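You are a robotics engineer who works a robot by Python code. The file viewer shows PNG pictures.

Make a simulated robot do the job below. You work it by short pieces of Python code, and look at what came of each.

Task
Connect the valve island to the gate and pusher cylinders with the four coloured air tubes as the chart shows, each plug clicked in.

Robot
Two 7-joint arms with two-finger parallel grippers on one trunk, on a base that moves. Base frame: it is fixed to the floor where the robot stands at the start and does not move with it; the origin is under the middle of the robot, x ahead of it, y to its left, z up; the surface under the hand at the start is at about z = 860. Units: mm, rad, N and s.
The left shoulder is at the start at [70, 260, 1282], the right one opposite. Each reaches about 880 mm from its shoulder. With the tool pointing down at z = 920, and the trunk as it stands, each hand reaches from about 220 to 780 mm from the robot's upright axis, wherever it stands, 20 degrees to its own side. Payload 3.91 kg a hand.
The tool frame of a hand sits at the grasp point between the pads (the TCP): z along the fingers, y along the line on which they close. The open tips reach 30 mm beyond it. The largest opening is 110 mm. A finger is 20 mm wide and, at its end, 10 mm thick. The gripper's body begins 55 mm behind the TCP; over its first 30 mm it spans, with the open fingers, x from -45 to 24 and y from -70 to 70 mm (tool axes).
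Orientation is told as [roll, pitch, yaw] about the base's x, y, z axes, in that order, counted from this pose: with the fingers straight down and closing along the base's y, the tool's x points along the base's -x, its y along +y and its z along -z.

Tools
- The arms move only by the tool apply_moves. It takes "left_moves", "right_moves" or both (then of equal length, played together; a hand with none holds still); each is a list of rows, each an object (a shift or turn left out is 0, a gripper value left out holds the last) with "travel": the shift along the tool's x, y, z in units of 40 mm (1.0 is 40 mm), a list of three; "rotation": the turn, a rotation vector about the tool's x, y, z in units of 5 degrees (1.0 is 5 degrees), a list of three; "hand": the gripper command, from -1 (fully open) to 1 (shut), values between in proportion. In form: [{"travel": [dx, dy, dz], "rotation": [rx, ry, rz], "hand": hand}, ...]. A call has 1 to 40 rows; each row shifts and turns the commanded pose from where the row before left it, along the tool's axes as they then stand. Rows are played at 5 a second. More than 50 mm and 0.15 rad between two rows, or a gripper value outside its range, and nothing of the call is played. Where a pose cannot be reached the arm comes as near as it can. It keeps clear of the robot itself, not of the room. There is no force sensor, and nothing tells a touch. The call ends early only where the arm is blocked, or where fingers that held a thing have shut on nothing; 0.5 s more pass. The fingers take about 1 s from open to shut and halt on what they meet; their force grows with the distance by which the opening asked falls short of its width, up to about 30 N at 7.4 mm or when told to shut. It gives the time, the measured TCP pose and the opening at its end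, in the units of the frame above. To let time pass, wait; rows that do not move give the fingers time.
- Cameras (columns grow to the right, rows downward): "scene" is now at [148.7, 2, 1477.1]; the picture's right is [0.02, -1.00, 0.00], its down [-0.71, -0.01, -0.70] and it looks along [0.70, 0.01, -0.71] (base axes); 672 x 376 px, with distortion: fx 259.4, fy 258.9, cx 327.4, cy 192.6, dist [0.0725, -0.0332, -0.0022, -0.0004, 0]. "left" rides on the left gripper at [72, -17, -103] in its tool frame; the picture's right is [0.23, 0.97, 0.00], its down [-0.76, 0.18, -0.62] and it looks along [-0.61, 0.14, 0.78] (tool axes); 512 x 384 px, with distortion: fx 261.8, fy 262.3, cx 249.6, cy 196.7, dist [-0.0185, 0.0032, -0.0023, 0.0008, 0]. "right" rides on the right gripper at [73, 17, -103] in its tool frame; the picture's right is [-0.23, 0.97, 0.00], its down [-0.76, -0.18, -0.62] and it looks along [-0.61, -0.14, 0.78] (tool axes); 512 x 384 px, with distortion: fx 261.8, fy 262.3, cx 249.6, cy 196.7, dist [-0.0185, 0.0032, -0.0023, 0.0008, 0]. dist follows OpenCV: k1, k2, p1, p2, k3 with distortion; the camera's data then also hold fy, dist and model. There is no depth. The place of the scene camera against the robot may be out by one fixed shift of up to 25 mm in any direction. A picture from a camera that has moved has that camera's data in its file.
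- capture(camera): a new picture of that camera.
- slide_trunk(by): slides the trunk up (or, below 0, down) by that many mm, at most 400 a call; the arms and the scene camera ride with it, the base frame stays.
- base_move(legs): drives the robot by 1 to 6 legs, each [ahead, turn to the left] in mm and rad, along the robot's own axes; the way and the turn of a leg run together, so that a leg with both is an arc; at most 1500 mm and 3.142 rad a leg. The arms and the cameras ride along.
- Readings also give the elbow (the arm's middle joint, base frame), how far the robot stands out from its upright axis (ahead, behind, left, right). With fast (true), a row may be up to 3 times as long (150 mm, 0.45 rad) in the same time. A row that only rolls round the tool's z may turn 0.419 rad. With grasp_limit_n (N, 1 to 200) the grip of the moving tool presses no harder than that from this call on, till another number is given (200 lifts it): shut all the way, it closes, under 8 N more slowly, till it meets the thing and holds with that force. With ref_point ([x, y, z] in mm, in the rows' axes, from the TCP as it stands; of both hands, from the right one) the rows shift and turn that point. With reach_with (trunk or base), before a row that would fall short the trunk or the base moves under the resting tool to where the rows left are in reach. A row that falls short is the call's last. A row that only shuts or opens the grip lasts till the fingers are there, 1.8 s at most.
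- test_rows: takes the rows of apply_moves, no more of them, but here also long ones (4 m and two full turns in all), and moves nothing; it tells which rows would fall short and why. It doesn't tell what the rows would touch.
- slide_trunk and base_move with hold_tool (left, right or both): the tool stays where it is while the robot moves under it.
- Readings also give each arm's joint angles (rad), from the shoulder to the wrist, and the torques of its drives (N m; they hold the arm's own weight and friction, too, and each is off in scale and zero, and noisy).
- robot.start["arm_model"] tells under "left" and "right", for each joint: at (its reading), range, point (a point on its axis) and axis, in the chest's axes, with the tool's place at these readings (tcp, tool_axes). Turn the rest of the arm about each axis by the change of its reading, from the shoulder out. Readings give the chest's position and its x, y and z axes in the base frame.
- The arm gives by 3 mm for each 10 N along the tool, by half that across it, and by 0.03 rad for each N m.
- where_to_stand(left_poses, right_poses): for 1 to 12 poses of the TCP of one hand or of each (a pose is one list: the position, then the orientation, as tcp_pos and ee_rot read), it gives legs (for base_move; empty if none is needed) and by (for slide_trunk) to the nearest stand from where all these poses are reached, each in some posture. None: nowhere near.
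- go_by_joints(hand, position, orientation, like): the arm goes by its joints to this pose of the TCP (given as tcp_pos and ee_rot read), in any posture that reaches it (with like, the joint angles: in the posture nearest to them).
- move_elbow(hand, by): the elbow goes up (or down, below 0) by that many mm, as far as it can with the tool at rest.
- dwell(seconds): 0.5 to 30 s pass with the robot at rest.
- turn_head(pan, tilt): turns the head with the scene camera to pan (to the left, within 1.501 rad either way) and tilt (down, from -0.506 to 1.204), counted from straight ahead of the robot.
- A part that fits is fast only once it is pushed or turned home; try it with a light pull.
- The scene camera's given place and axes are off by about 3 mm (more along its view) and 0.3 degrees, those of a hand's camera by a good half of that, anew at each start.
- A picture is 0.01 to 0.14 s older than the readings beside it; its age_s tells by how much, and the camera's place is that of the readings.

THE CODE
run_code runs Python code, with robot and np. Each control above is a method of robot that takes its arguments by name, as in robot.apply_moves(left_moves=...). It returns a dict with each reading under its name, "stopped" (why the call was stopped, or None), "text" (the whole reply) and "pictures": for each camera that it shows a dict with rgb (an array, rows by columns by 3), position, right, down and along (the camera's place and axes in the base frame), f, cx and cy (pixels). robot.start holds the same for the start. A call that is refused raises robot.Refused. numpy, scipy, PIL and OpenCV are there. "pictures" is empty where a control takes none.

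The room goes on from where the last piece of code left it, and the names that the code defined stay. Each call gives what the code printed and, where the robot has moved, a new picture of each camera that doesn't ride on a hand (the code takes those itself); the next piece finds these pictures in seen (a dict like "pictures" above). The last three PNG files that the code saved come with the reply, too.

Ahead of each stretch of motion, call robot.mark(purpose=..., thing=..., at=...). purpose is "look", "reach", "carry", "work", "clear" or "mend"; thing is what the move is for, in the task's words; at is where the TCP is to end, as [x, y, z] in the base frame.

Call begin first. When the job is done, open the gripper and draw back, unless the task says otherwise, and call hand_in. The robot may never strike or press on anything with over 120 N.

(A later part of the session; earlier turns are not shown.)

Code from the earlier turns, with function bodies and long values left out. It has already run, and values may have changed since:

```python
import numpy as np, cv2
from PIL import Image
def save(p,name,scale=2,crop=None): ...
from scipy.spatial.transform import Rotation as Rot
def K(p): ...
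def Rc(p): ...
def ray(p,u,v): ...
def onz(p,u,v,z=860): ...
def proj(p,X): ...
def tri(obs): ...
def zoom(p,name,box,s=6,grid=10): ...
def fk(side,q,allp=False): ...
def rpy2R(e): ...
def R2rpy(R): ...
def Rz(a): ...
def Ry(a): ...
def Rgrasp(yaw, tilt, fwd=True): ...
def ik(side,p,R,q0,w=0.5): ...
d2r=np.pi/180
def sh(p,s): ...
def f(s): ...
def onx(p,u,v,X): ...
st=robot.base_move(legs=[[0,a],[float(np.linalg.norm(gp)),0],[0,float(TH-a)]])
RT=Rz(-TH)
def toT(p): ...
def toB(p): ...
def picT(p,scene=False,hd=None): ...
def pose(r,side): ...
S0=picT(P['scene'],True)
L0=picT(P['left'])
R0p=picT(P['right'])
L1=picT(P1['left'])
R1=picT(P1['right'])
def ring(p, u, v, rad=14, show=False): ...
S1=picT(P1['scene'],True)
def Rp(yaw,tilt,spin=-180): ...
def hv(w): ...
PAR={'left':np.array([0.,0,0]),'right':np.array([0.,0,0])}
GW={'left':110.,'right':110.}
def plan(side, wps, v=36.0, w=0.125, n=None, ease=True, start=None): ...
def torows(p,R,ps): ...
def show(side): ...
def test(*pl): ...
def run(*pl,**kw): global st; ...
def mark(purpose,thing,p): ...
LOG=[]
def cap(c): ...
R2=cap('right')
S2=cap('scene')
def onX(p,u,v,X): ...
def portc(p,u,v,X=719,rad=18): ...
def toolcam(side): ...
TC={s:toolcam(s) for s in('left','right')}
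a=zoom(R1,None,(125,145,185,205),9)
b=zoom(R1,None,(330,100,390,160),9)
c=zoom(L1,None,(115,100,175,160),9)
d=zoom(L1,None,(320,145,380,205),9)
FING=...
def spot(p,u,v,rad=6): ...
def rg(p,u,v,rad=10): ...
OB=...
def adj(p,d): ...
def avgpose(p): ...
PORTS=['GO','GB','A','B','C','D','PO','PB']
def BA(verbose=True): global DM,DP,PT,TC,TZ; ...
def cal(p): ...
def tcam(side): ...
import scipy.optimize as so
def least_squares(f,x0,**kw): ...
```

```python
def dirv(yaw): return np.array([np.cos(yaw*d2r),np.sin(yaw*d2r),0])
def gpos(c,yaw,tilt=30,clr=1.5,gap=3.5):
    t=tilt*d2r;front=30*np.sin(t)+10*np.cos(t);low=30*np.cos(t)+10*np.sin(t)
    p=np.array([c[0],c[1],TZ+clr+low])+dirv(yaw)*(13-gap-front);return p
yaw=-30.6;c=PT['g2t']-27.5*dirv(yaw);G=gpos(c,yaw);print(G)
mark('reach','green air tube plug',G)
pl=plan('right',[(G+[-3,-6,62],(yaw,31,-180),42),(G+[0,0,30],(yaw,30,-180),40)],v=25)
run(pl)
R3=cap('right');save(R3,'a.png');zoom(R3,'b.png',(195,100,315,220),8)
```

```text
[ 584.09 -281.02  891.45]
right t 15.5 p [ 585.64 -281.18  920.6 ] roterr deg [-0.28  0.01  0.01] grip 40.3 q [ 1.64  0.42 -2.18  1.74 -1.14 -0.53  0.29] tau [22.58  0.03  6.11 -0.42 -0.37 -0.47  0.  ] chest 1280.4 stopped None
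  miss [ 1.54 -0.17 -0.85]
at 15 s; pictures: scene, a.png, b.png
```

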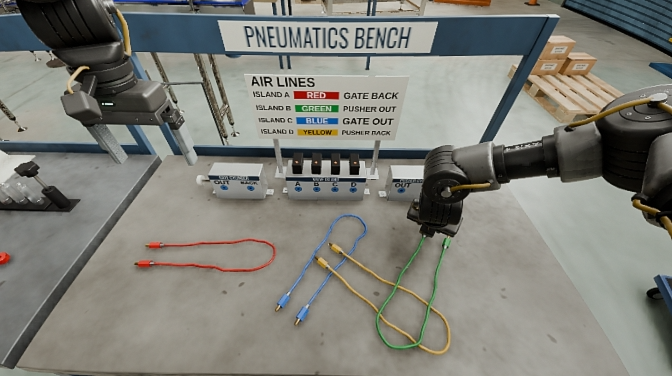

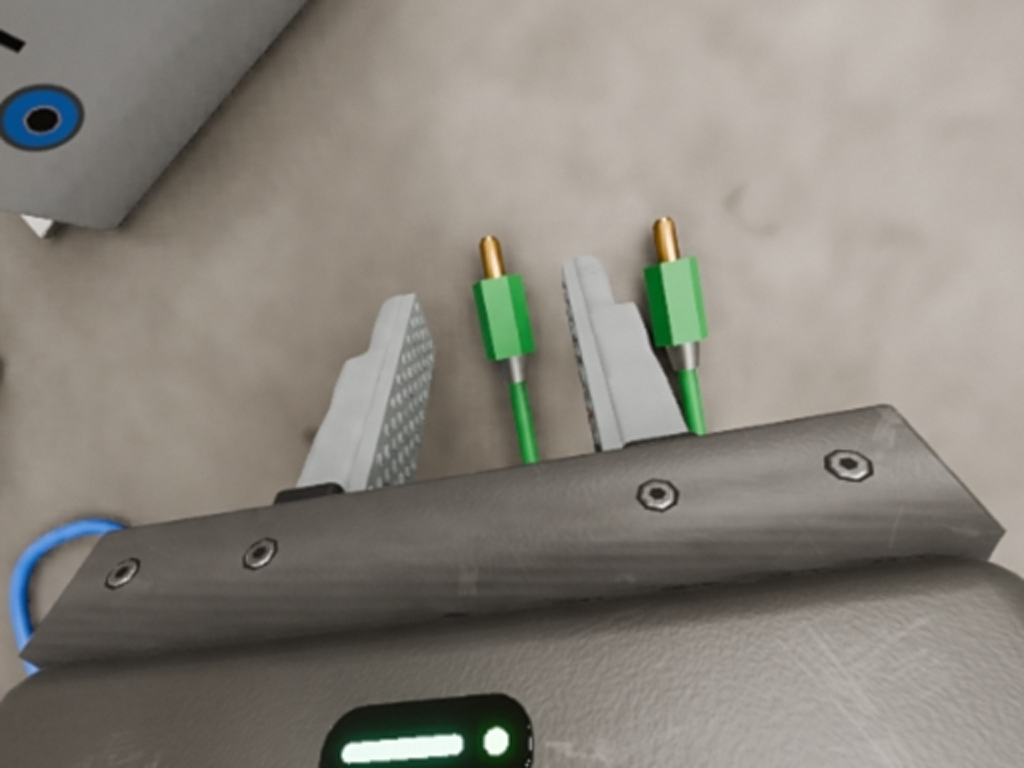

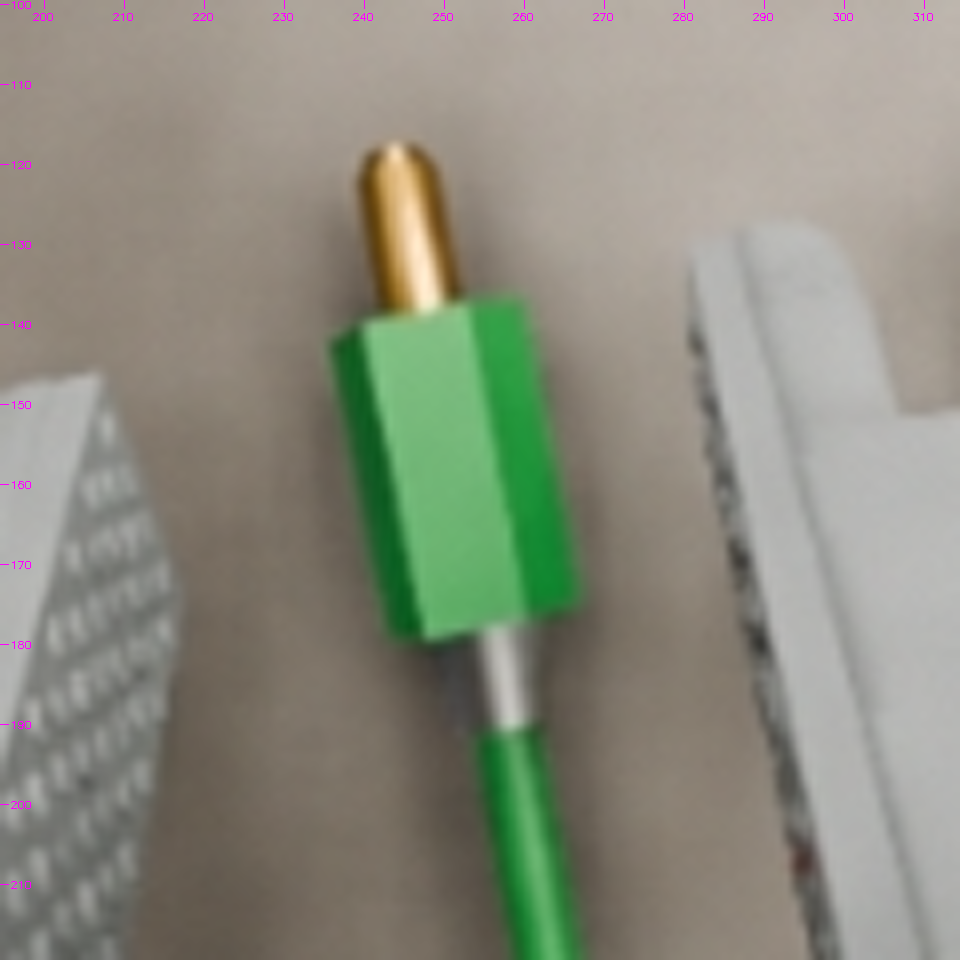

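```python
def hole(p,u,v,rad=12):
    # centre of a port's dark bore
    s=6;x0=max(0,int(u-rad));y0=max(0,int(v-rad))
    im=cv2.resize(p['rgb'][y0:int(v+rad)+1,x0:int(u+rad)+1].astype(np.float32),None,fx=s,fy=s,interpolation=cv2.INTER_CUBIC).max(2)
    c0=(int((u-x0+.5)*s),int((v-y0+.5)*s));lo=im[c0[1]-3:c0[1]+4,c0[0]-3:c0[0]+4].mean()
    m=(im<lo+30).astype(np.uint8);n,lab=cv2.connectedComponents(m);yy,xx=np.nonzero(lab==lab[c0[1],c0[0]])
    return np.array([(xx.mean()+.5)/s-.5+x0,(yy.mean()+.5)/s-.5+y0])
h=hole(R3,20.5,59);print(h,portc(cal(R3),20.5,59,717,24))
a=zoom(R3,None,(0,30,60,90),12);b=zoom(R3,None,(310,100,370,160),12);Image.fromarray(np.hstack([a,b])).save('a.png')
OB['PO'].append((R3,*h));OB['g2t'].append((R3,243.9,117.6));OB['g1t'].append((R3,332,108.4))
OB.pop('t7')
BA()
C3=cal(R3)
for n,uv,z in(('tip',(243.9,117.4),7.3),('f1',(235.7,142.2),7.3),('f2',(260,136.5),7.3),('b1',(243.3,179),7.3),('b2',(267.5,175),7.3),('col',(258.2,190.8),7.3),('s1',(240.7,131),7.3),('s2',(250.7,129),7.3),('tf1',(239.7,140),14.6),('tf2',(253,137.4),14.6),('tb1',(247.3,179.7),14.6),('tb2',(260.5,177),14.6)):
    X=onz(C3,*uv,TZ+z);print(n,X,Rz(-yaw*d2r)@(X-G))
```

```text
[20.69 59.57] (array([ 717.  , -233.01,  911.  ]), array([17.94, 18.17]), array([20.53, 59.19]))
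cost 20.535749828349267 119 tz,pz,po,hw,fz [859.46 910.45   0.89   9.89  29.88]
left [-0.33 -0.53 -0.45] [ 0.08  0.07 -0.15]
right [ 1.6 -0.2  0.3] [-0.06  0.11  0.01]
scene [-2.87 -1.42  1.53] [-0.08 -0.01 -0.1 ]
GO [717.54 307.47 910.45] 0.09
GB [717.86 227.64 910.46] 0.07
A [717.4   81.73 910.47] 0.11
B [717.38  25.83 910.47] 0.17
C [717.36 -30.07 910.46] 0.27
D [717.32 -85.96 910.44] 0.15
PO [ 717.35 -232.06  910.42] 0.12
PB [ 717.27 -312.01  910.43] 0.14
t1 [ 418.96 -130.23  859.46] 0.27
t2 [ 611.29 -200.98  859.47] 0.21
t3 [435.79 195.46 859.46] 0.12
t4 [416.64 229.74 859.46] 0.22
t5 [ 335.97 -482.84  859.46] 0.2
t6 [726.68 360.05 859.46] 0.79
b1 [372.56 100.42 867.69] 0.36
b2 [344.21  54.33 867.28] 0.35
y1 [480.78 -13.55 870.79] 0.31
y2 [522.13 -49.23 872.58] 0.26
g1t [ 584.1  -346.76  867.89] 0.5
g2t [ 618.74 -301.5   867.58] 0.38
g2c [ 582.14 -280.    866.97] 0.17
tip [ 619.01 -301.51  866.76] [ 40.48   0.13 -24.69]
f1 [ 610.75 -286.42  866.76] [ 25.7    8.92 -24.69]
f2 [ 602.38 -301.19  866.76] [ 26.01  -8.06 -24.69]
b1 [ 588.71 -273.48  866.76] [  0.14   8.83 -24.69]
b2 [ 579.65 -287.88  866.76] [ -0.33  -8.17 -24.69]
col [ 575.71 -275.8   866.76] [ -9.87   0.22 -24.69]
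s1 [ 613.92 -293.95  866.76] [ 32.25   4.05 -24.69]
s2 [ 610.29 -299.83  866.76] [ 32.12  -2.86 -24.69]
tf1 [ 608.96 -289.96  874.06] [ 25.96   4.96 -17.39]
tf2 [ 604.31 -297.5   874.06] [ 25.79  -3.9  -17.39]
tb1 [ 586.43 -276.35  874.06] [ -0.37   5.2  -17.39]
tb2 [ 581.94 -284.14  874.06] [ -0.27  -3.78 -17.39]
at 15 s; pictures: a.png
```

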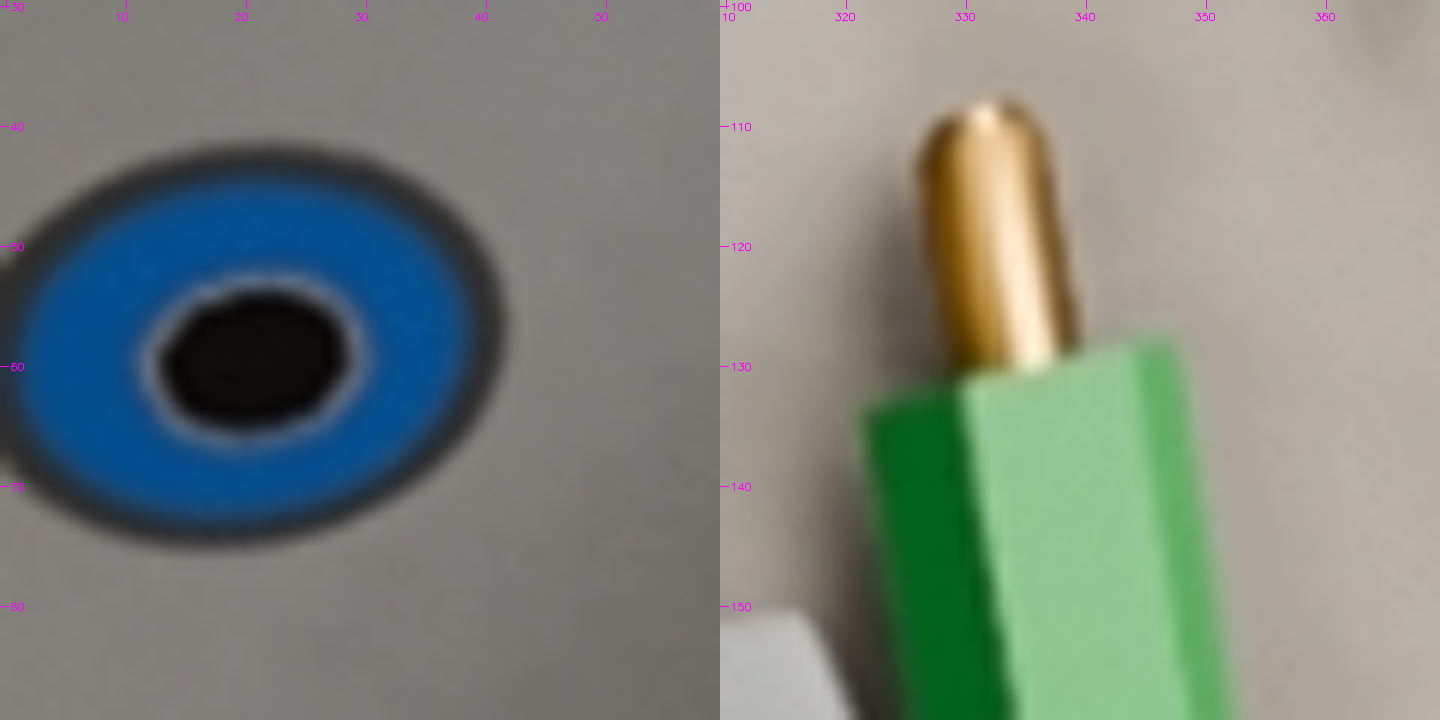

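```python
def est(p):
    c=cal(p);t=tcam(p['cam']);R=Rc(c)@Rc(t).T;u,_,vt=np.linalg.svd(R);R=u@vt
    return c['position']-R@t['position'],R
def fkT(side,r):
    p,R=fk(side,r[side+'_joint angles']);A=np.array(r['chest axes']).T
    return toT(np.array(r['chest position'])+A@p),RT@A@R
e=est(R3);print(e[0],Rot.from_matrix(e[1]@Rp(*PAR['right']).T).as_rotvec()/d2r,est(R2)[0],fkT('right',st)[0],fkT('right',R2['st'])[0])
c=G+12.9*dirv(yaw)+.35*dirv(yaw+90);G=gpos(c,yaw);print(G)
pl=plan('right',[(G,(yaw,30,-180),30)],v=14,start=e)
pl['rows'].append(dict(hand=1.0))
run(pl)
R4=cap('right');save(R4,'a.png');zoom(R4,'b.png',(195,90,315,210),8);print(est(R4)[0],fkT('right',st)[0])
```

```text
[ 584.86 -281.64  920.28] [-0.3   0.02 -0.02] [ 554.99 -338.85  985.49] [ 584.01 -281.8   919.26] [ 554.22 -340.02  985.07]
[ 583.19 -280.07  891.94]
right t 17.1 p [ 582.61 -279.8   895.3 ] roterr deg [ 0.2   0.05 -0.1 ] grip 15.7 q [ 1.58  0.41 -2.19  1.69 -1.09 -0.56  0.27] tau [22.2  -1.07  6.02 -0.12 -0.32 -0.39  0.06] chest 1280.4 stopped None
  miss [-0.58  0.27  3.36]
[ 583.13 -280.36  893.86] [ 581.68 -279.82  891.56]
at 17 s; pictures: scene, a.png, b.png
```

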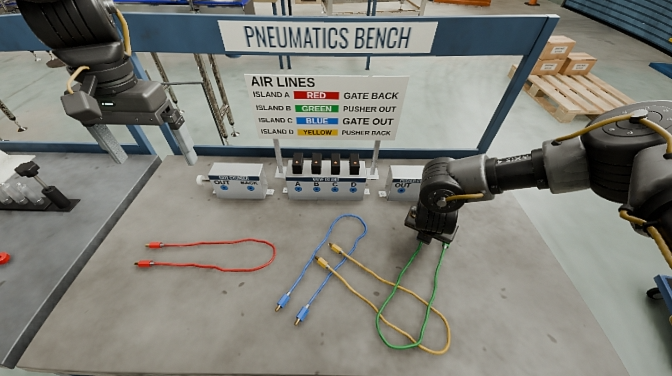

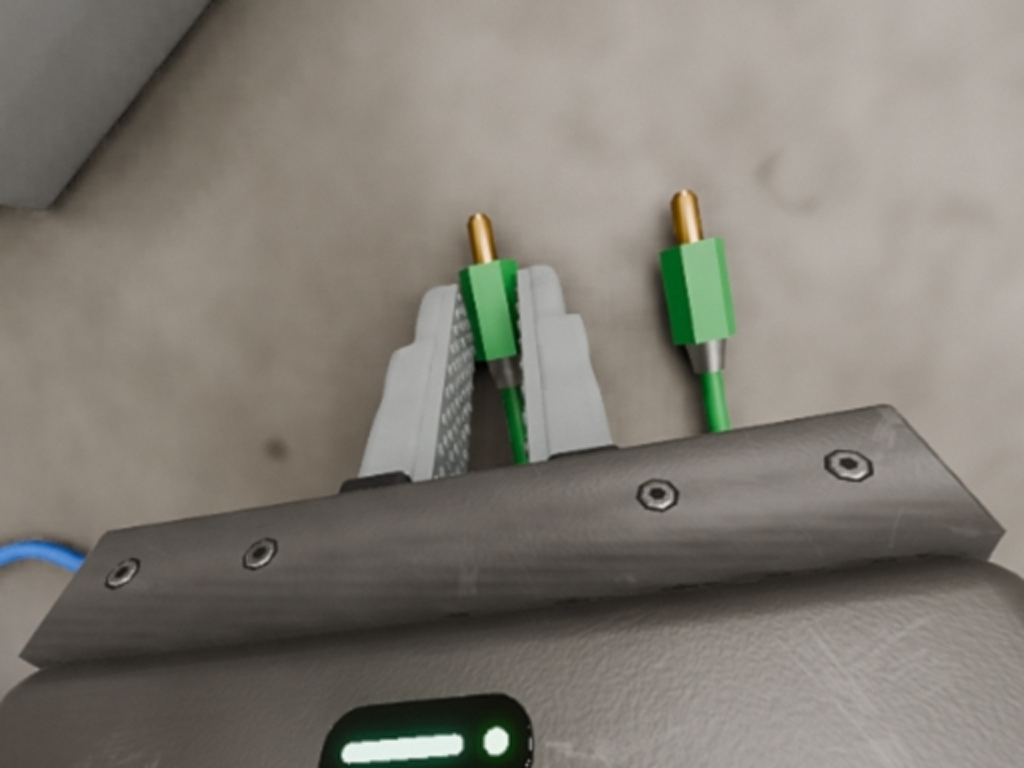

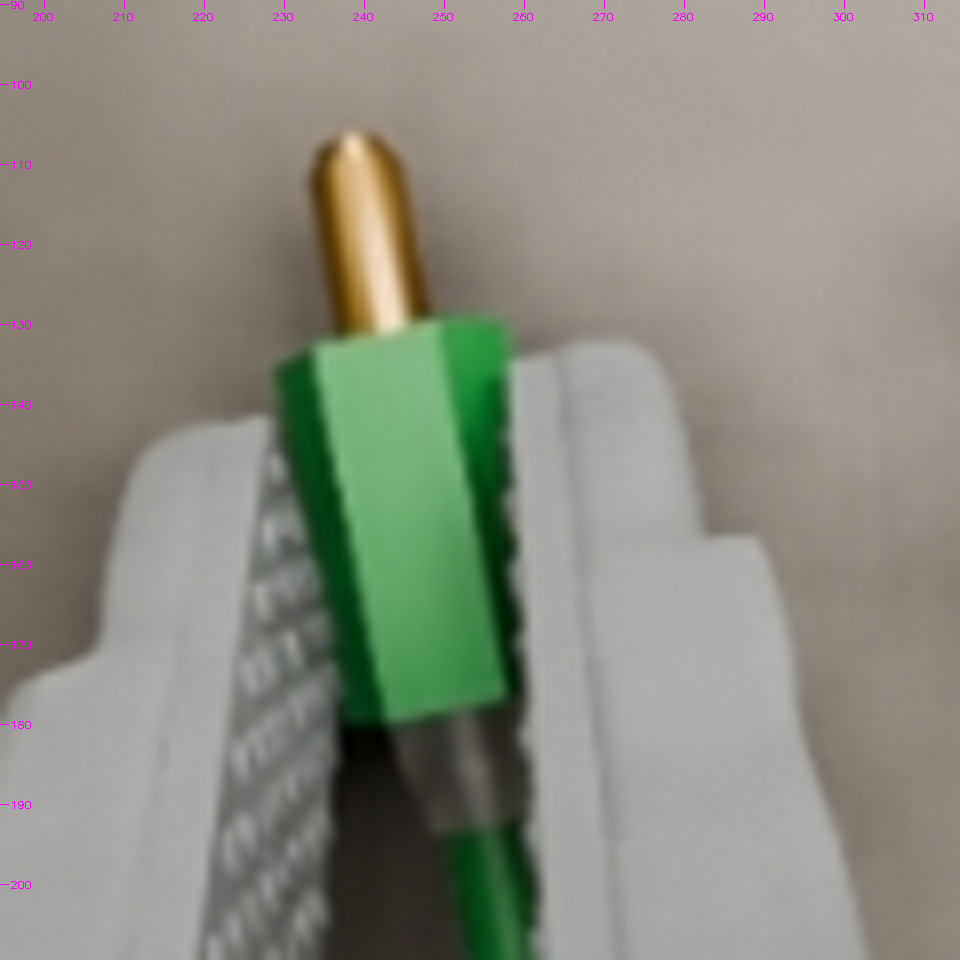

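```python
zoom(R4,'a.png',(315,85,385,190),9)
OB['t2'].append(spot(R4,137.7,224,9));OB['g1t'].append((R4,341.3,94.6))
BA(False)
e=est(R4);print(e[0])
def tiptool(p,uv,uv2,z=None):
    c=cal(p);e=est(p);z=TZ+7.5 if z is None else z
    a=onz(c,*uv,z);b=onz(c,*uv2,z);d=(a-b)/np.linalg.norm(a-b)
    print('len',np.linalg.norm(a-b),'yaw',np.arctan2(d[1],d[0])/d2r)
    return e[1].T@(a-e[0]),e[1].T@d
tip,ax=tiptool(R4,(238.7,105.7),(254,193));print(tip,ax,Rp(0,30)@tip,Rp(0,30)@ax)
def tcpfor(port,gap,par=(0,30,-180)): return PT[port]-[gap,0,0]-Rp(*par)@tip
par=(0,30,-180)
wps=[(e[0]+[2,3,35],(-29,30,-180),0),([605,-170,990],(-12,30,-180),0),([620,-20,965],(0,30,-180),0),(tcpfor('B',35),par,0)]
pl=plan('right',wps+[(tcpfor('B',-20),par,0)],start=e);test(pl);print(tcpfor('B',-14.5))
```

```text
cost 20.803616560412884 123 tz,pz,po,hw,fz [859.96 910.78   0.85   9.88  29.91]
left [-0.25 -0.56 -0.34] [ 0.08  0.05 -0.16]
right [1.53 0.12 0.01] [-0.07  0.1   0.  ]
scene [-2.79 -1.63  1.67] [-0.08 -0.01 -0.11]
GO [717.31 307.24 910.78] 0.09
GB [717.65 227.48 910.79] 0.07
A [717.23  81.66 910.8 ] 0.11
B [717.21  25.79 910.79] 0.16
C [717.19 -30.08 910.78] 0.27
D [717.16 -85.95 910.77] 0.15
PO [ 717.18 -232.    910.75] 0.13
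PB [ 717.09 -311.85  910.76] 0.14
[ 582.86 -280.33  893.93]
len 50.4277453261694 yaw -32.05575357816542
[23.13  0.71 43.78] [0.87 0.02 0.5 ] [ 41.92  -0.71 -26.35] [ 1.   -0.02  0.  ]
every row is in reach
[689.79  26.49 937.14]
at 17 s; pictures: scene, a.png
```

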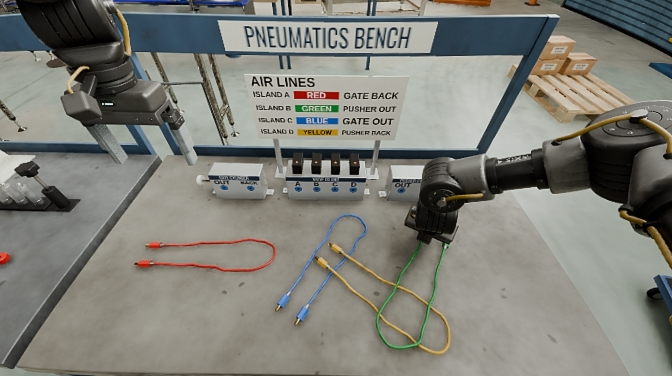

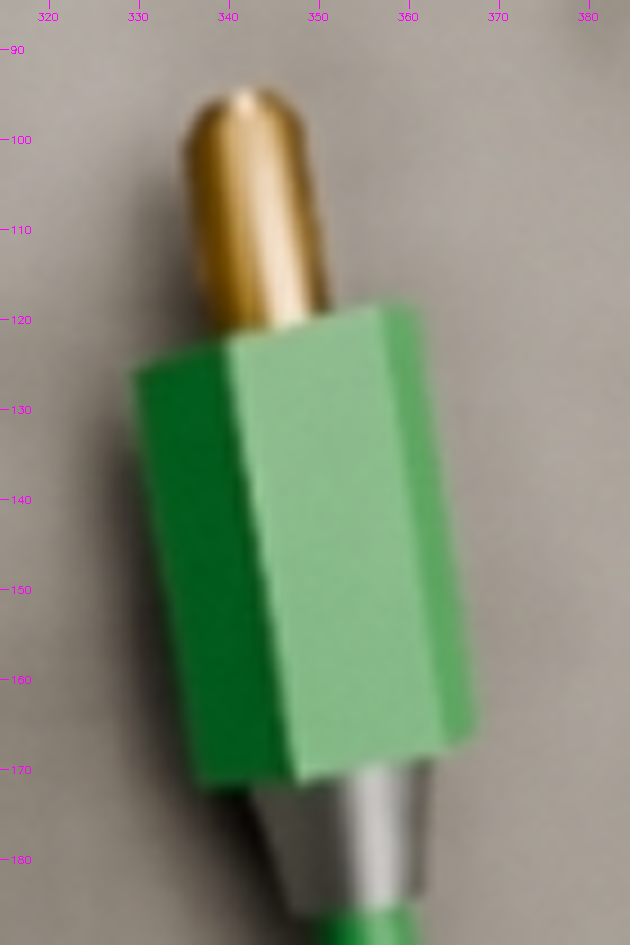

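```python
mark('carry','green air tube plug to valve island port B',tcpfor('B',-14.5))
GW['right']=0
pl=plan('right',wps,start=e,v=30);run(pl)
R5=cap('right');save(R5,'a.png');zoom(R5,'b.png',(185,20,305,210),6);L5=cap('left');save(L5,'c.png');S5=cap('scene')
```

```text
right t 20.7 p [636.92  25.46 939.9 ] roterr deg [-0.1  -0.48  0.15] grip 15.7 q [ 1.58 -0.18 -2.07  1.16 -1.01 -0.32 -0.19] tau [24.24  0.02  6.03 -1.79  0.18 -0.49  0.07] chest 1285.4 stopped None
  miss [-3.37 -1.03  2.76]
at 21 s; pictures: scene, a.png, b.png, c.png
```

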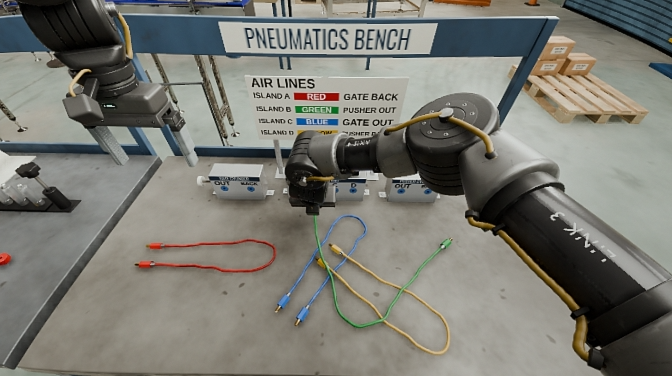

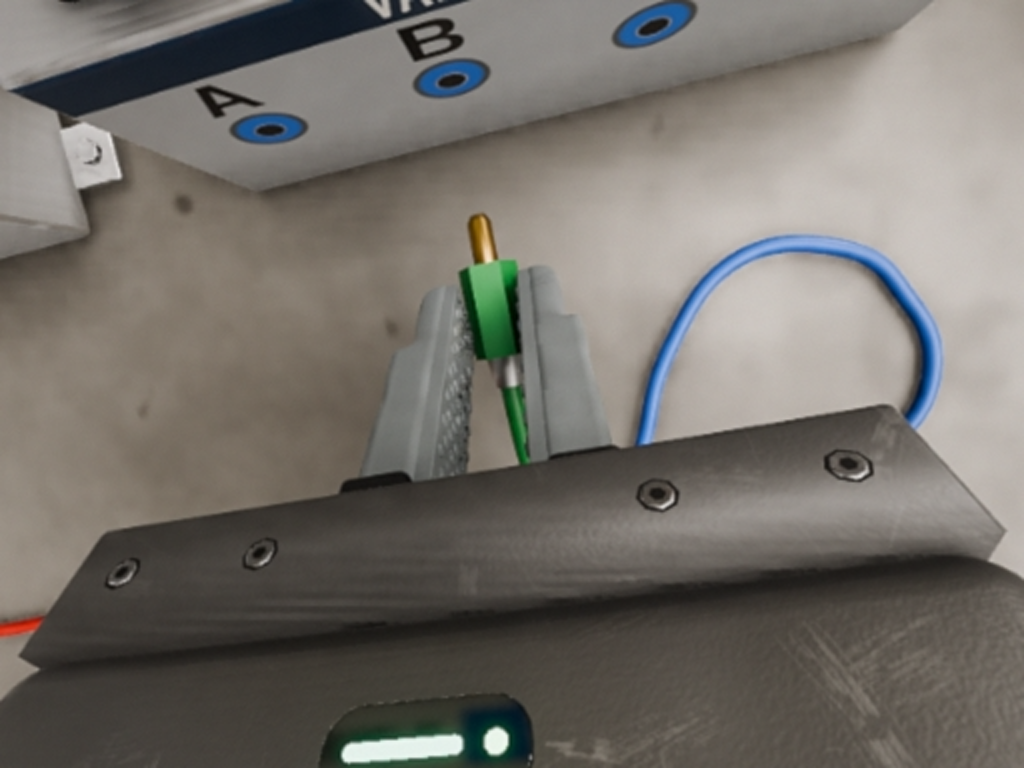

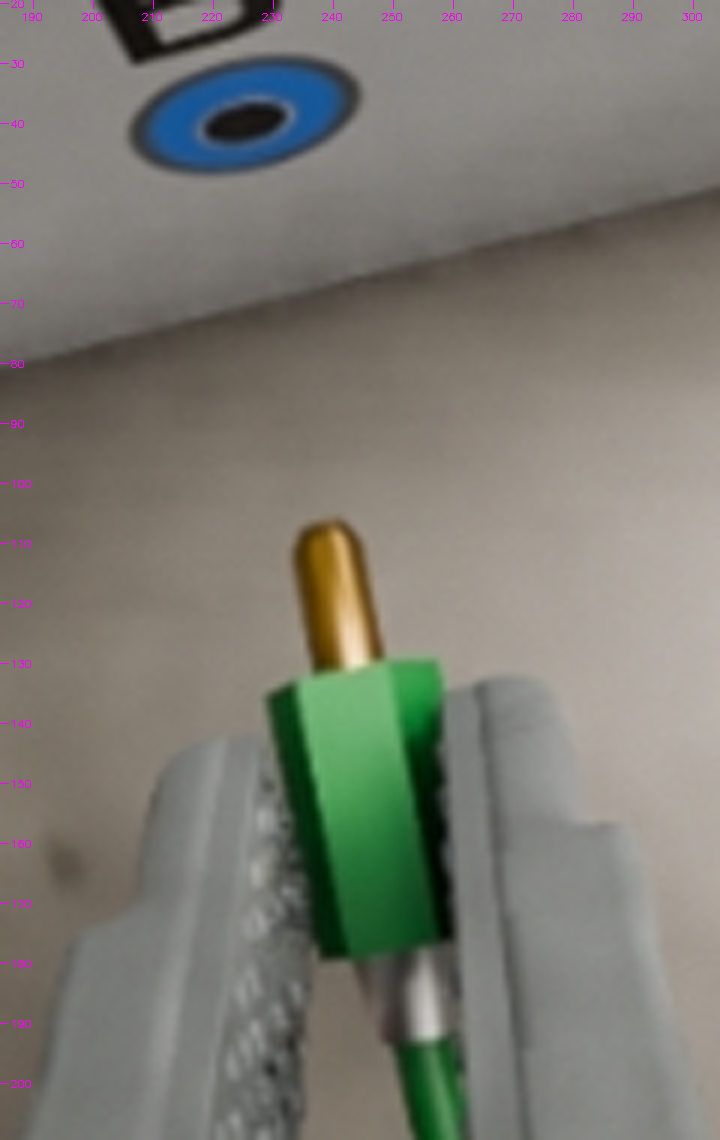

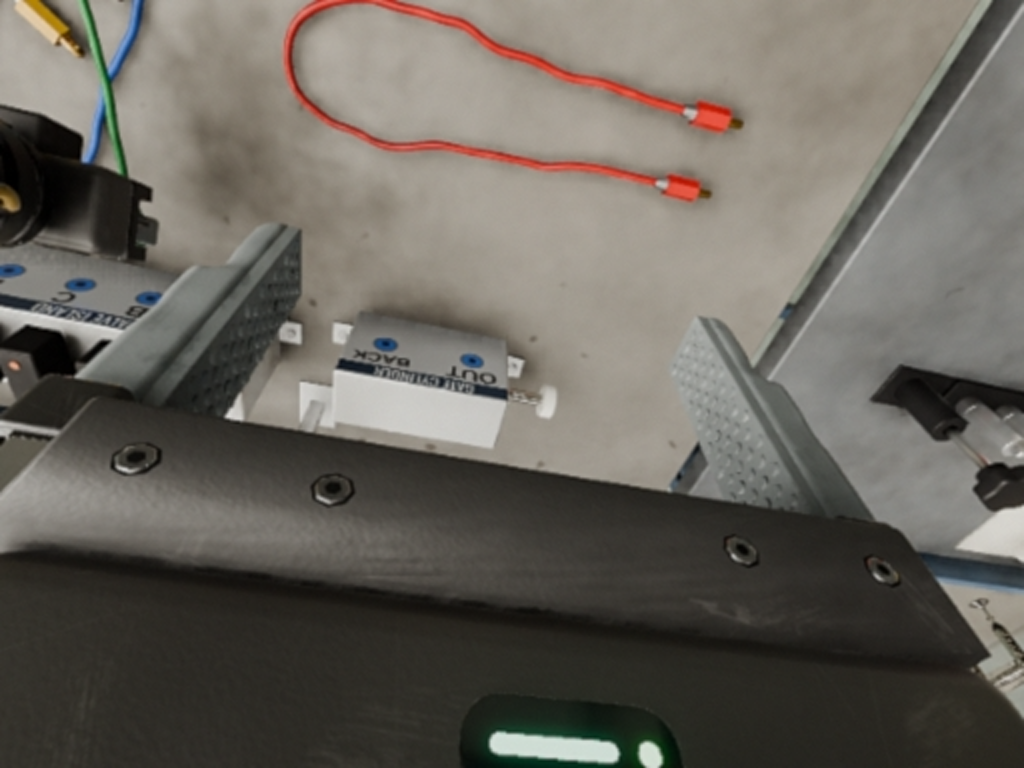

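```python
def addports(p,names):
    c=cal(p)
    for n in names:
        u,v=proj(c,PT[n]);C,ax,uv=portc(c,u,v,PT[n][0],26)
        print(n,'pred',np.array([u,v]),'obs',uv,'C',C,'dia',ax)
        OB[n]=[o for o in OB[n] if o[0] is not p]+[(p,*uv)]
addports(R5,['A','B']);OB['C'].append((R5,*hole(R5,326.5,12.5)));print(OB['C'][-1][1:],hole(R5,225.5,39.5),hole(R5,135,64.5))
OB['t7']=[spot(R5,91.5,101.7,8),(L1,156,150.7),(S1,278.3,198.3)]
BA(False)
e=est(R5);print(e[0],Rot.from_matrix(e[1]@Rp(*par).T).as_rotvec()/d2r,'tip-port',e[0]+e[1]@tip-PT['B'],fkT('right',st)[0],fkT('right',R4['st'])[0],est(R4)[0])
c=cal(R4)
for a,b,z in(((233.3,132.3),(242.7,179.7),15),((249.2,129.3),(257.8,176.3),15),((238.7,111),(242.6,130.3),7.5)):
    A_,B_=[Rp(0,30)@est(R4)[1].T@(onz(c,*q,TZ+z)-est(R4)[0]) for q in(a,b)];print(A_,B_)
```

```text
A pred [133.58  64.37] obs [134.48  64.19] C [717.23  81.12 910.72] dia [18.18 18.66]
B pred [223.91  39.82] obs [225.4   39.33] C [717.21  24.89 910.89] dia [18.13 18.35]
(np.float64(326.31985026893443), np.float64(13.001271987207444)) [225.38  39.97] [134.62  64.74]
cost 22.392414086762045 133 tz,pz,po,hw,fz [860.59 911.13   0.85   9.88  29.92]
left [-0.11 -0.65 -0.35] [ 0.07 -0.01 -0.16]
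right [1.35 0.32 0.22] [-0.07  0.11 -0.  ]
scene [-2.07 -2.04  2.02] [-0.11 -0.04 -0.09]
GO [717.08 306.65 911.13] 0.08
GB [717.39 226.95 911.13] 0.06
A [716.95  81.14 911.16] 0.12
B [716.89  25.27 911.15] 0.2
C [716.81 -30.58 911.13] 0.29
D [716.72 -86.42 911.11] 0.12
PO [ 716.71 -232.1   911.1 ] 0.12
PB [ 716.64 -311.77  911.11] 0.11
[637.56  25.19 940.23] [-0.11 -0.43  0.17] tip-port [-37.21  -0.7    3.05] [638.97  26.03 939.99] [ 581.68 -279.82  891.56] [ 582.75 -280.2   893.9 ]
[ 27.34   4.12 -18.24] [  1.06   4.25 -18.31]
[ 27.08  -4.73 -18.23] [  1.33  -4.43 -18.3 ]
[ 39.    -0.17 -25.71] [ 28.16  -0.21 -25.74]
at 21 s; pictures: none, as the robot has not moved
```

```python
tip=Rp(0,30).T@np.array([41.8,-.2,-25.8])
pl=plan('right',[(tcpfor('B',20),par,0),(tcpfor('B',5),par,0)],start=e,v=12);run(pl)
R6=cap('right');save(R6,'a.png');zoom(R6,'b.png',(195,65,295,165),9)
addports(R6,['A','B','C']);BA(False)
e=est(R6);print(e[0],Rot.from_matrix(e[1]@Rp(*par).T).as_rotvec()/d2r,'tip-port',e[0]+e[1]@tip-PT['B'],fkT('right',st)[0],est(R4)[0][2]-TZ-7.5)
```

```text
right t 22.2 p [670.62  28.04 933.9 ] roterr deg [-0.05 -0.02  0.24] grip 15.7 q [ 1.55 -0.23 -2.1   0.95 -0.96 -0.23 -0.32] tau [24.36 -1.46  5.   -2.4   0.28 -0.4  -0.01] chest 1285.4 stopped None
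  miss [ 0.53  2.58 -3.05]
A pred [146.22 117.03] obs [144.82 116.58] C [716.95  81.07 912.93] dia [19.19 19.56]
B pred [239.36  95.  ] obs [238.02  94.44] C [716.89  25.73 913.01] dia [18.76 19.62]
C pred [343.07  70.9 ] obs [342.04  69.71] C [716.81 -29.39 913.99] dia [17.76 18.16]
cost 23.930970092519512 139 tz,pz,po,hw,fz [860.49 911.01   0.84   9.88  29.88]
left [-0.16 -0.65 -0.37] [ 0.06  0.01 -0.17]
right [1.24 0.21 0.36] [-0.07  0.11 -0.  ]
scene [-2.15 -1.91  1.93] [-0.09 -0.04 -0.1 ]
GO [717.31 306.96 911.01] 0.08
GB [717.64 227.22 911.01] 0.06
A [717.16  81.47 911.05] 0.08
B [717.16  25.53 911.03] 0.22
C [717.16 -30.39 911.01] 0.28
D [717.14 -86.31 910.98] 0.14
PO [ 716.86 -232.04  910.98] 0.13
PB [ 716.79 -311.74  910.99] 0.12
[669.97  27.41 934.04] [-0.1   0.    0.17] tip-port [-5.39  1.75 -2.79] [671.35  27.   933.37] 25.854054617771908
at 22 s; pictures: scene, a.png, b.png
```

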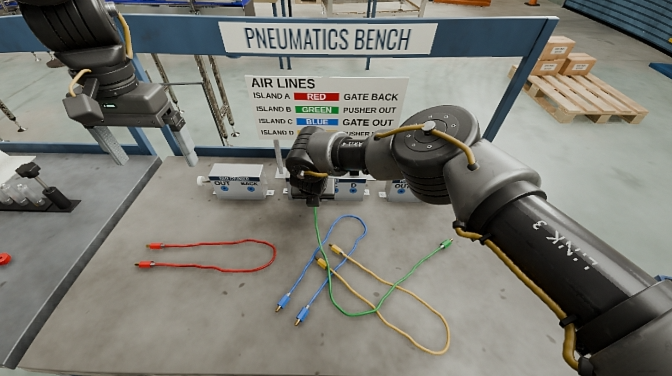

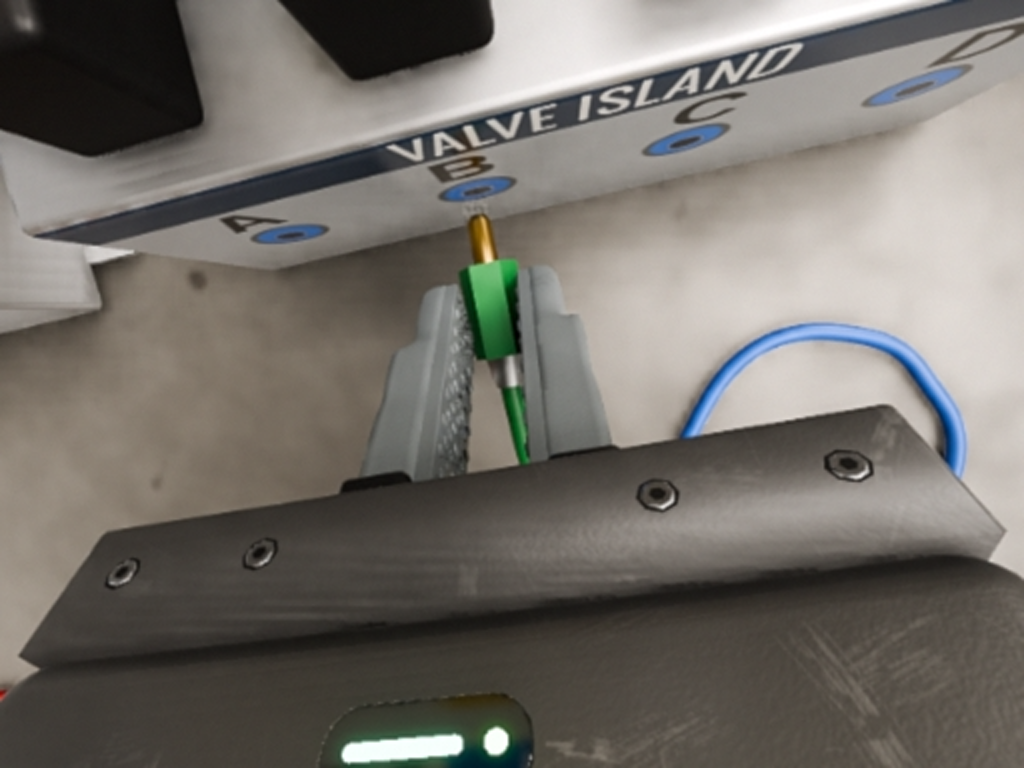

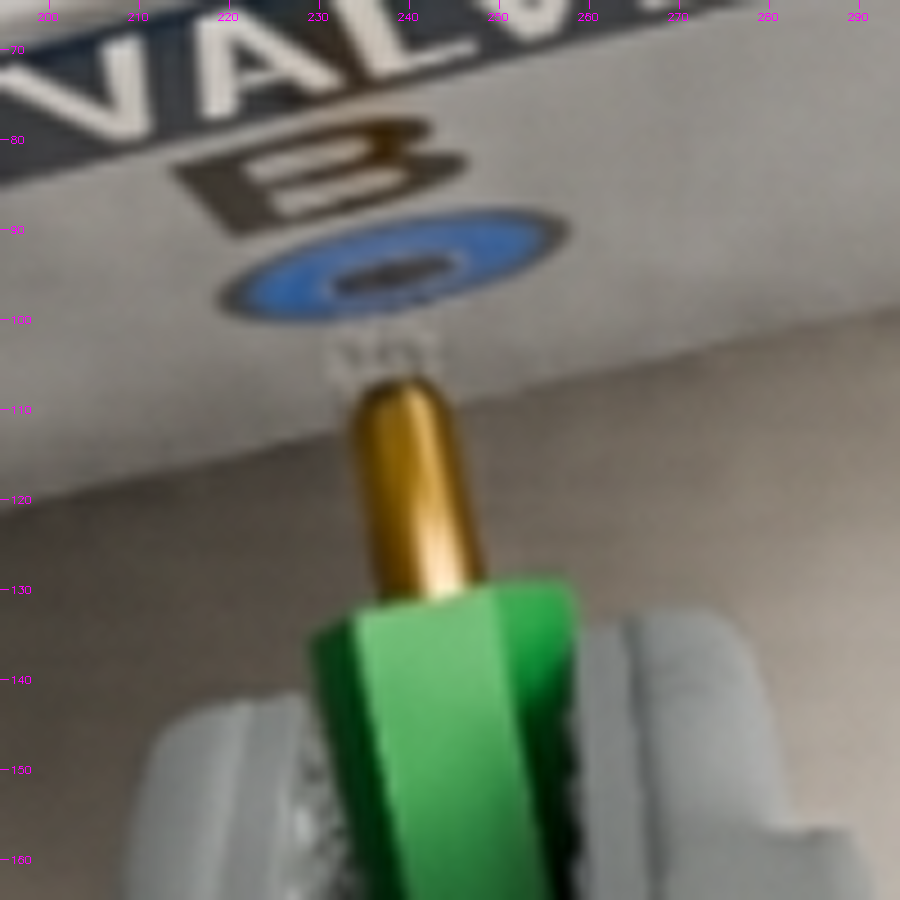

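```python
def shift(side,d,n=1,g=None,**kw):
    global st
    R=pose(st,side)[1];rows=[]
    for dd in np.atleast_2d(np.array(d,float)):
        for _ in range(n):
            r=dict(travel=[float(x) for x in R.T@dd/n/40])
            if g is not None: r['hand']=hv(g);GW[side]=g
            rows.append(r)
    st=robot.apply_moves(**{side+'_moves':rows},**kw);show(side)
def locate(p,names,extra=()):
    # pose of one picture against the known landmarks
    c=cal(p);ob=[]
    for n in names:
        u,v=proj(c,PT[n])
        uv=portc(c,u,v,PT[n][0],28)[2] if n in PORTS else spot(p,u,v,8)[1:]
        ob.append((n,uv));OB[n]=[o for o in OB[n] if o[0] is not p]+[(p,*uv)]
    b=avgpose(p);sc=np.array([.6,.6,.6,.0012,.0012,.0012])
    def f(x):
        c=adj(adj(b,x*sc),DM[p['cam']]);return np.concatenate([x]+[(proj(c,PT[n])-uv)/.25 for n,uv in ob])
    s=so.least_squares(f,np.zeros(6));DP[id(p)]=s.x*sc;print('fit',s.x,s.fun[6:]*.25)
    return est(p)
def rep(e,port,side): print('tcp',e[0],'rot',Rot.from_matrix(e[1]@Rp(*par).T).as_rotvec()/d2r,'tip-port',e[0]+e[1]@tip-PT[port],'fk',fkT(side,st)[0])
print(locate(R6,['A','B','C','D','t7'])[0])
shift('right',[3.5,-1.6,2.6],2)
R7=cap('right');zoom(R7,'b.png',(195,65,295,165),9)
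e=locate(R7,['A','C','D','t7']);rep(e,'B','right')
```

```text
fit [ 0.67  0.27  0.16 -0.04  0.02  0.64] [ 0.04 -0.02  0.05 -0.14 -0.12  0.08  0.09  0.09 -0.03  0.  ]
[669.94  27.39 934.19]
right t 23.0 p [673.61  26.44 934.4 ] roterr deg [-0.    0.09  0.26] grip 15.7 q [ 1.55 -0.22 -2.1   0.95 -0.96 -0.22 -0.33] tau [24.91 -1.23  5.25 -2.76  0.18 -0.44  0.08] chest 1285.4 stopped None
fit [ 1.95  1.78 -2.68  0.14  0.31  1.51] [-0.09  0.02  0.02  0.04  0.21  0.15 -0.08 -0.17]
tcp [673.23  24.98 937.08] rot [-0.07  0.13  0.13] tip-port [-2.19 -0.69  0.16] fk [675.37  24.36 937.33]
at 23 s; pictures: scene, b.png
```

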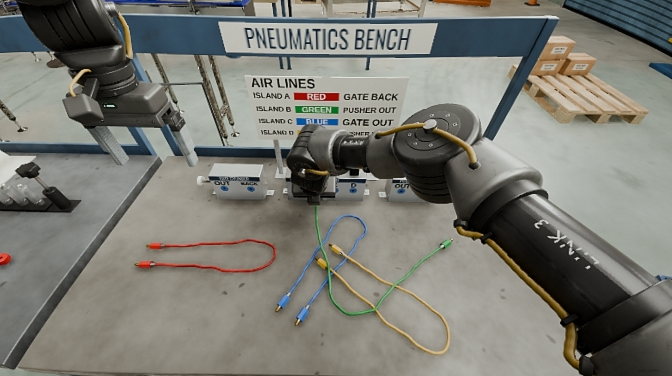

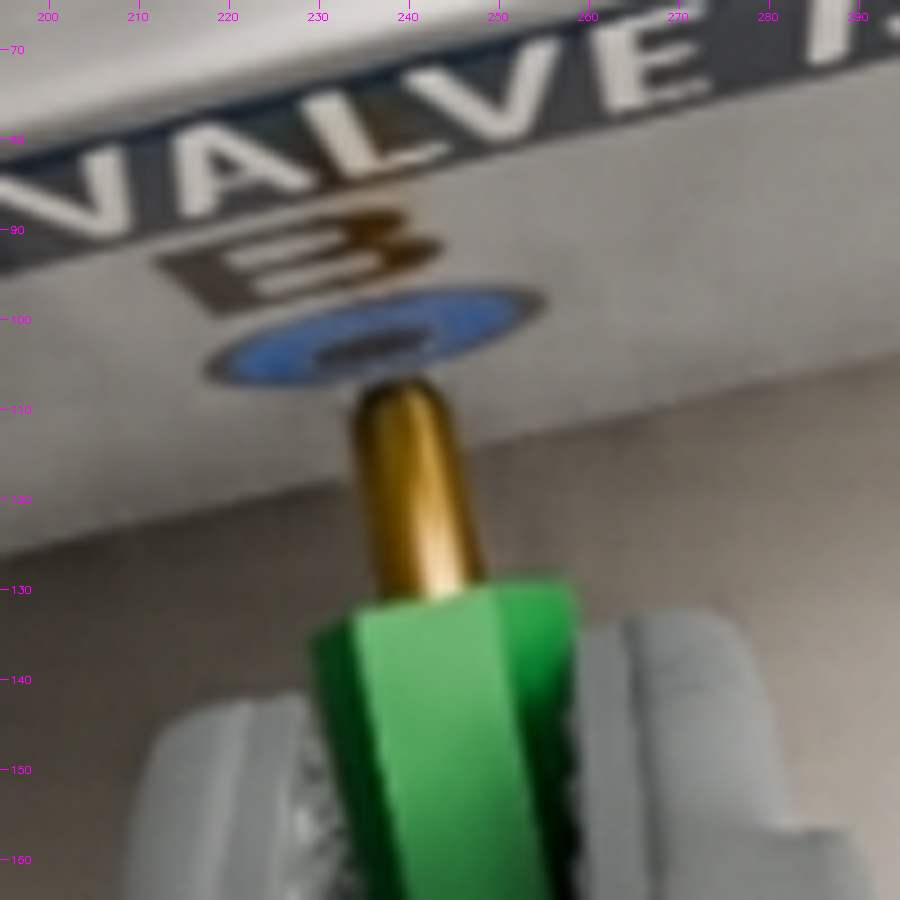

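```python
mark('work','green air tube plug into valve island port B',tcpfor('B',-14.5))
shift('right',[[2,.6,-.2],[4,0,0],[4,0,0]])
R8=cap('right');zoom(R8,'b.png',(195,85,295,205),8)
e=locate(R8,['A','C','D','t7']);rep(e,'B','right')
```

```text
right t 24.1 p [682.88  26.54 936.4 ] roterr deg [-0.05  0.49  0.24] grip 15.7 q [ 1.53 -0.23 -2.05  0.88 -0.97 -0.21 -0.4 ] tau [26.87  0.5   4.56 -3.62  0.68 -1.39  0.09] chest 1281.0 stopped None
fit [ 0.18  3.64 -2.21 -0.29  0.47  1.23] [-0.14  0.16 -0.23  0.22  0.34  0.02  0.03 -0.29]
tcp [680.89  25.68 938.27] rot [-0.07  0.52  0.19] tip-port [5.29 0.06 1.06] fk [682.11  26.27 935.22]
at 24 s; pictures: scene, b.png
```

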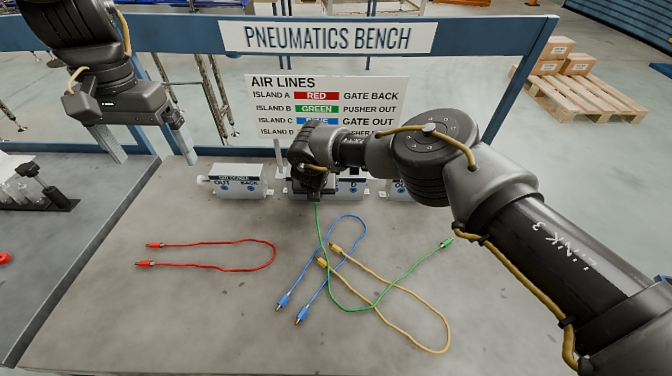

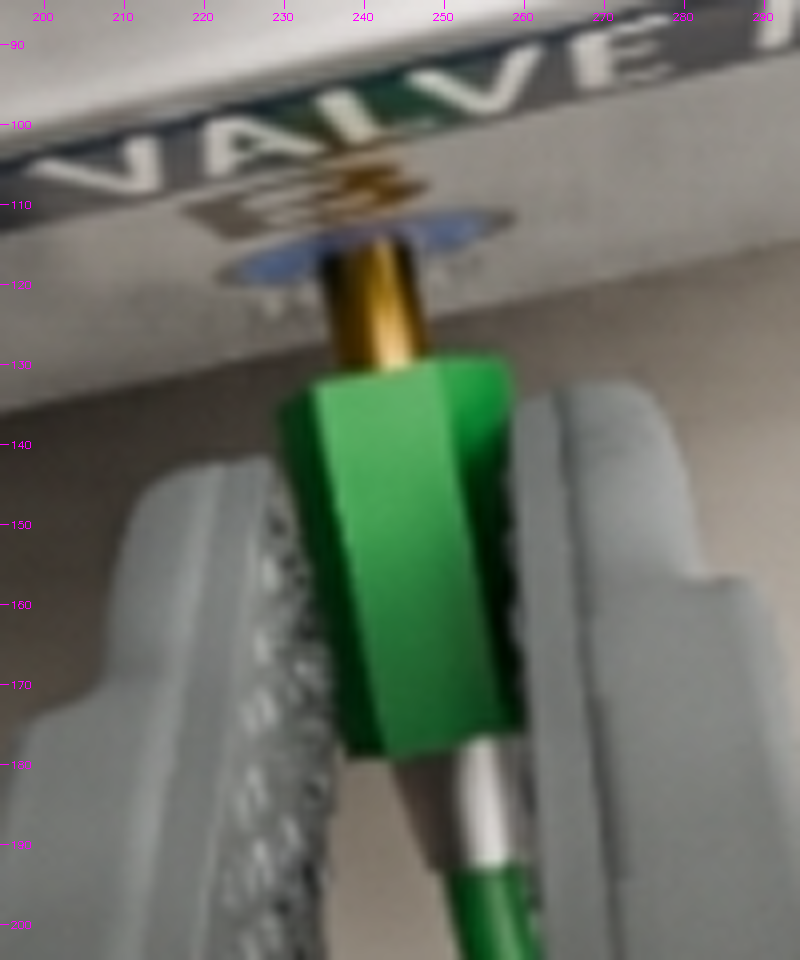

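```python
def force(side,r,r0):
    q=np.array(r[side+'_joint angles']);J=np.zeros((3,7))
    def g(q): p,R=fk(side,q);return p+R@np.array([0,0,30.])
    for i in range(7):
        dq=np.zeros(7);dq[i]=1e-4;J[:,i]=(g(q+dq)-g(q))/1e-4/1000
    dt=np.array(r[side+'_joint torques'])-np.array(r0[side+'_joint torques']);W=1/np.array([1,.8,.6,.5,.15,.15,.1])
    return np.linalg.lstsq(J.T*W[:,None],dt*W,rcond=None)[0]
print(force('right',R8['st'],R7['st']))
shift('right',[[4,0,-.3],[4,0,-.3],[3.5,0,0],[0,0,0]])
R9=cap('right');zoom(R9,'b.png',(195,85,295,205),8);save(R9,'a.png')
print(force('right',st,R7['st']))
e=locate(R9,['t7']);rep(e,'B','right')
```

```text
[ 5.05  0.01 -0.2 ]
right t 25.3 p [690.88  26.35 936.8 ] roterr deg [-0.2   0.78  0.21] grip 15.7 q [ 1.52 -0.25 -2.06  0.8  -0.96 -0.17 -0.44] tau [28.11  1.41  3.78 -5.95  1.79 -2.09  0.02] chest 1282.3 stopped None
[12.6   1.61 -3.33]
fit [-0.   -0.39 -0.05  0.17 -0.01  0.09] [-0.   -0.03]
tcp [690.91  26.73 936.62] rot [-0.17  0.75  0.19] tip-port [15.21  1.06 -0.76] fk [690.78  26.27 937.26]
at 25 s; pictures: scene, b.png, a.png
```

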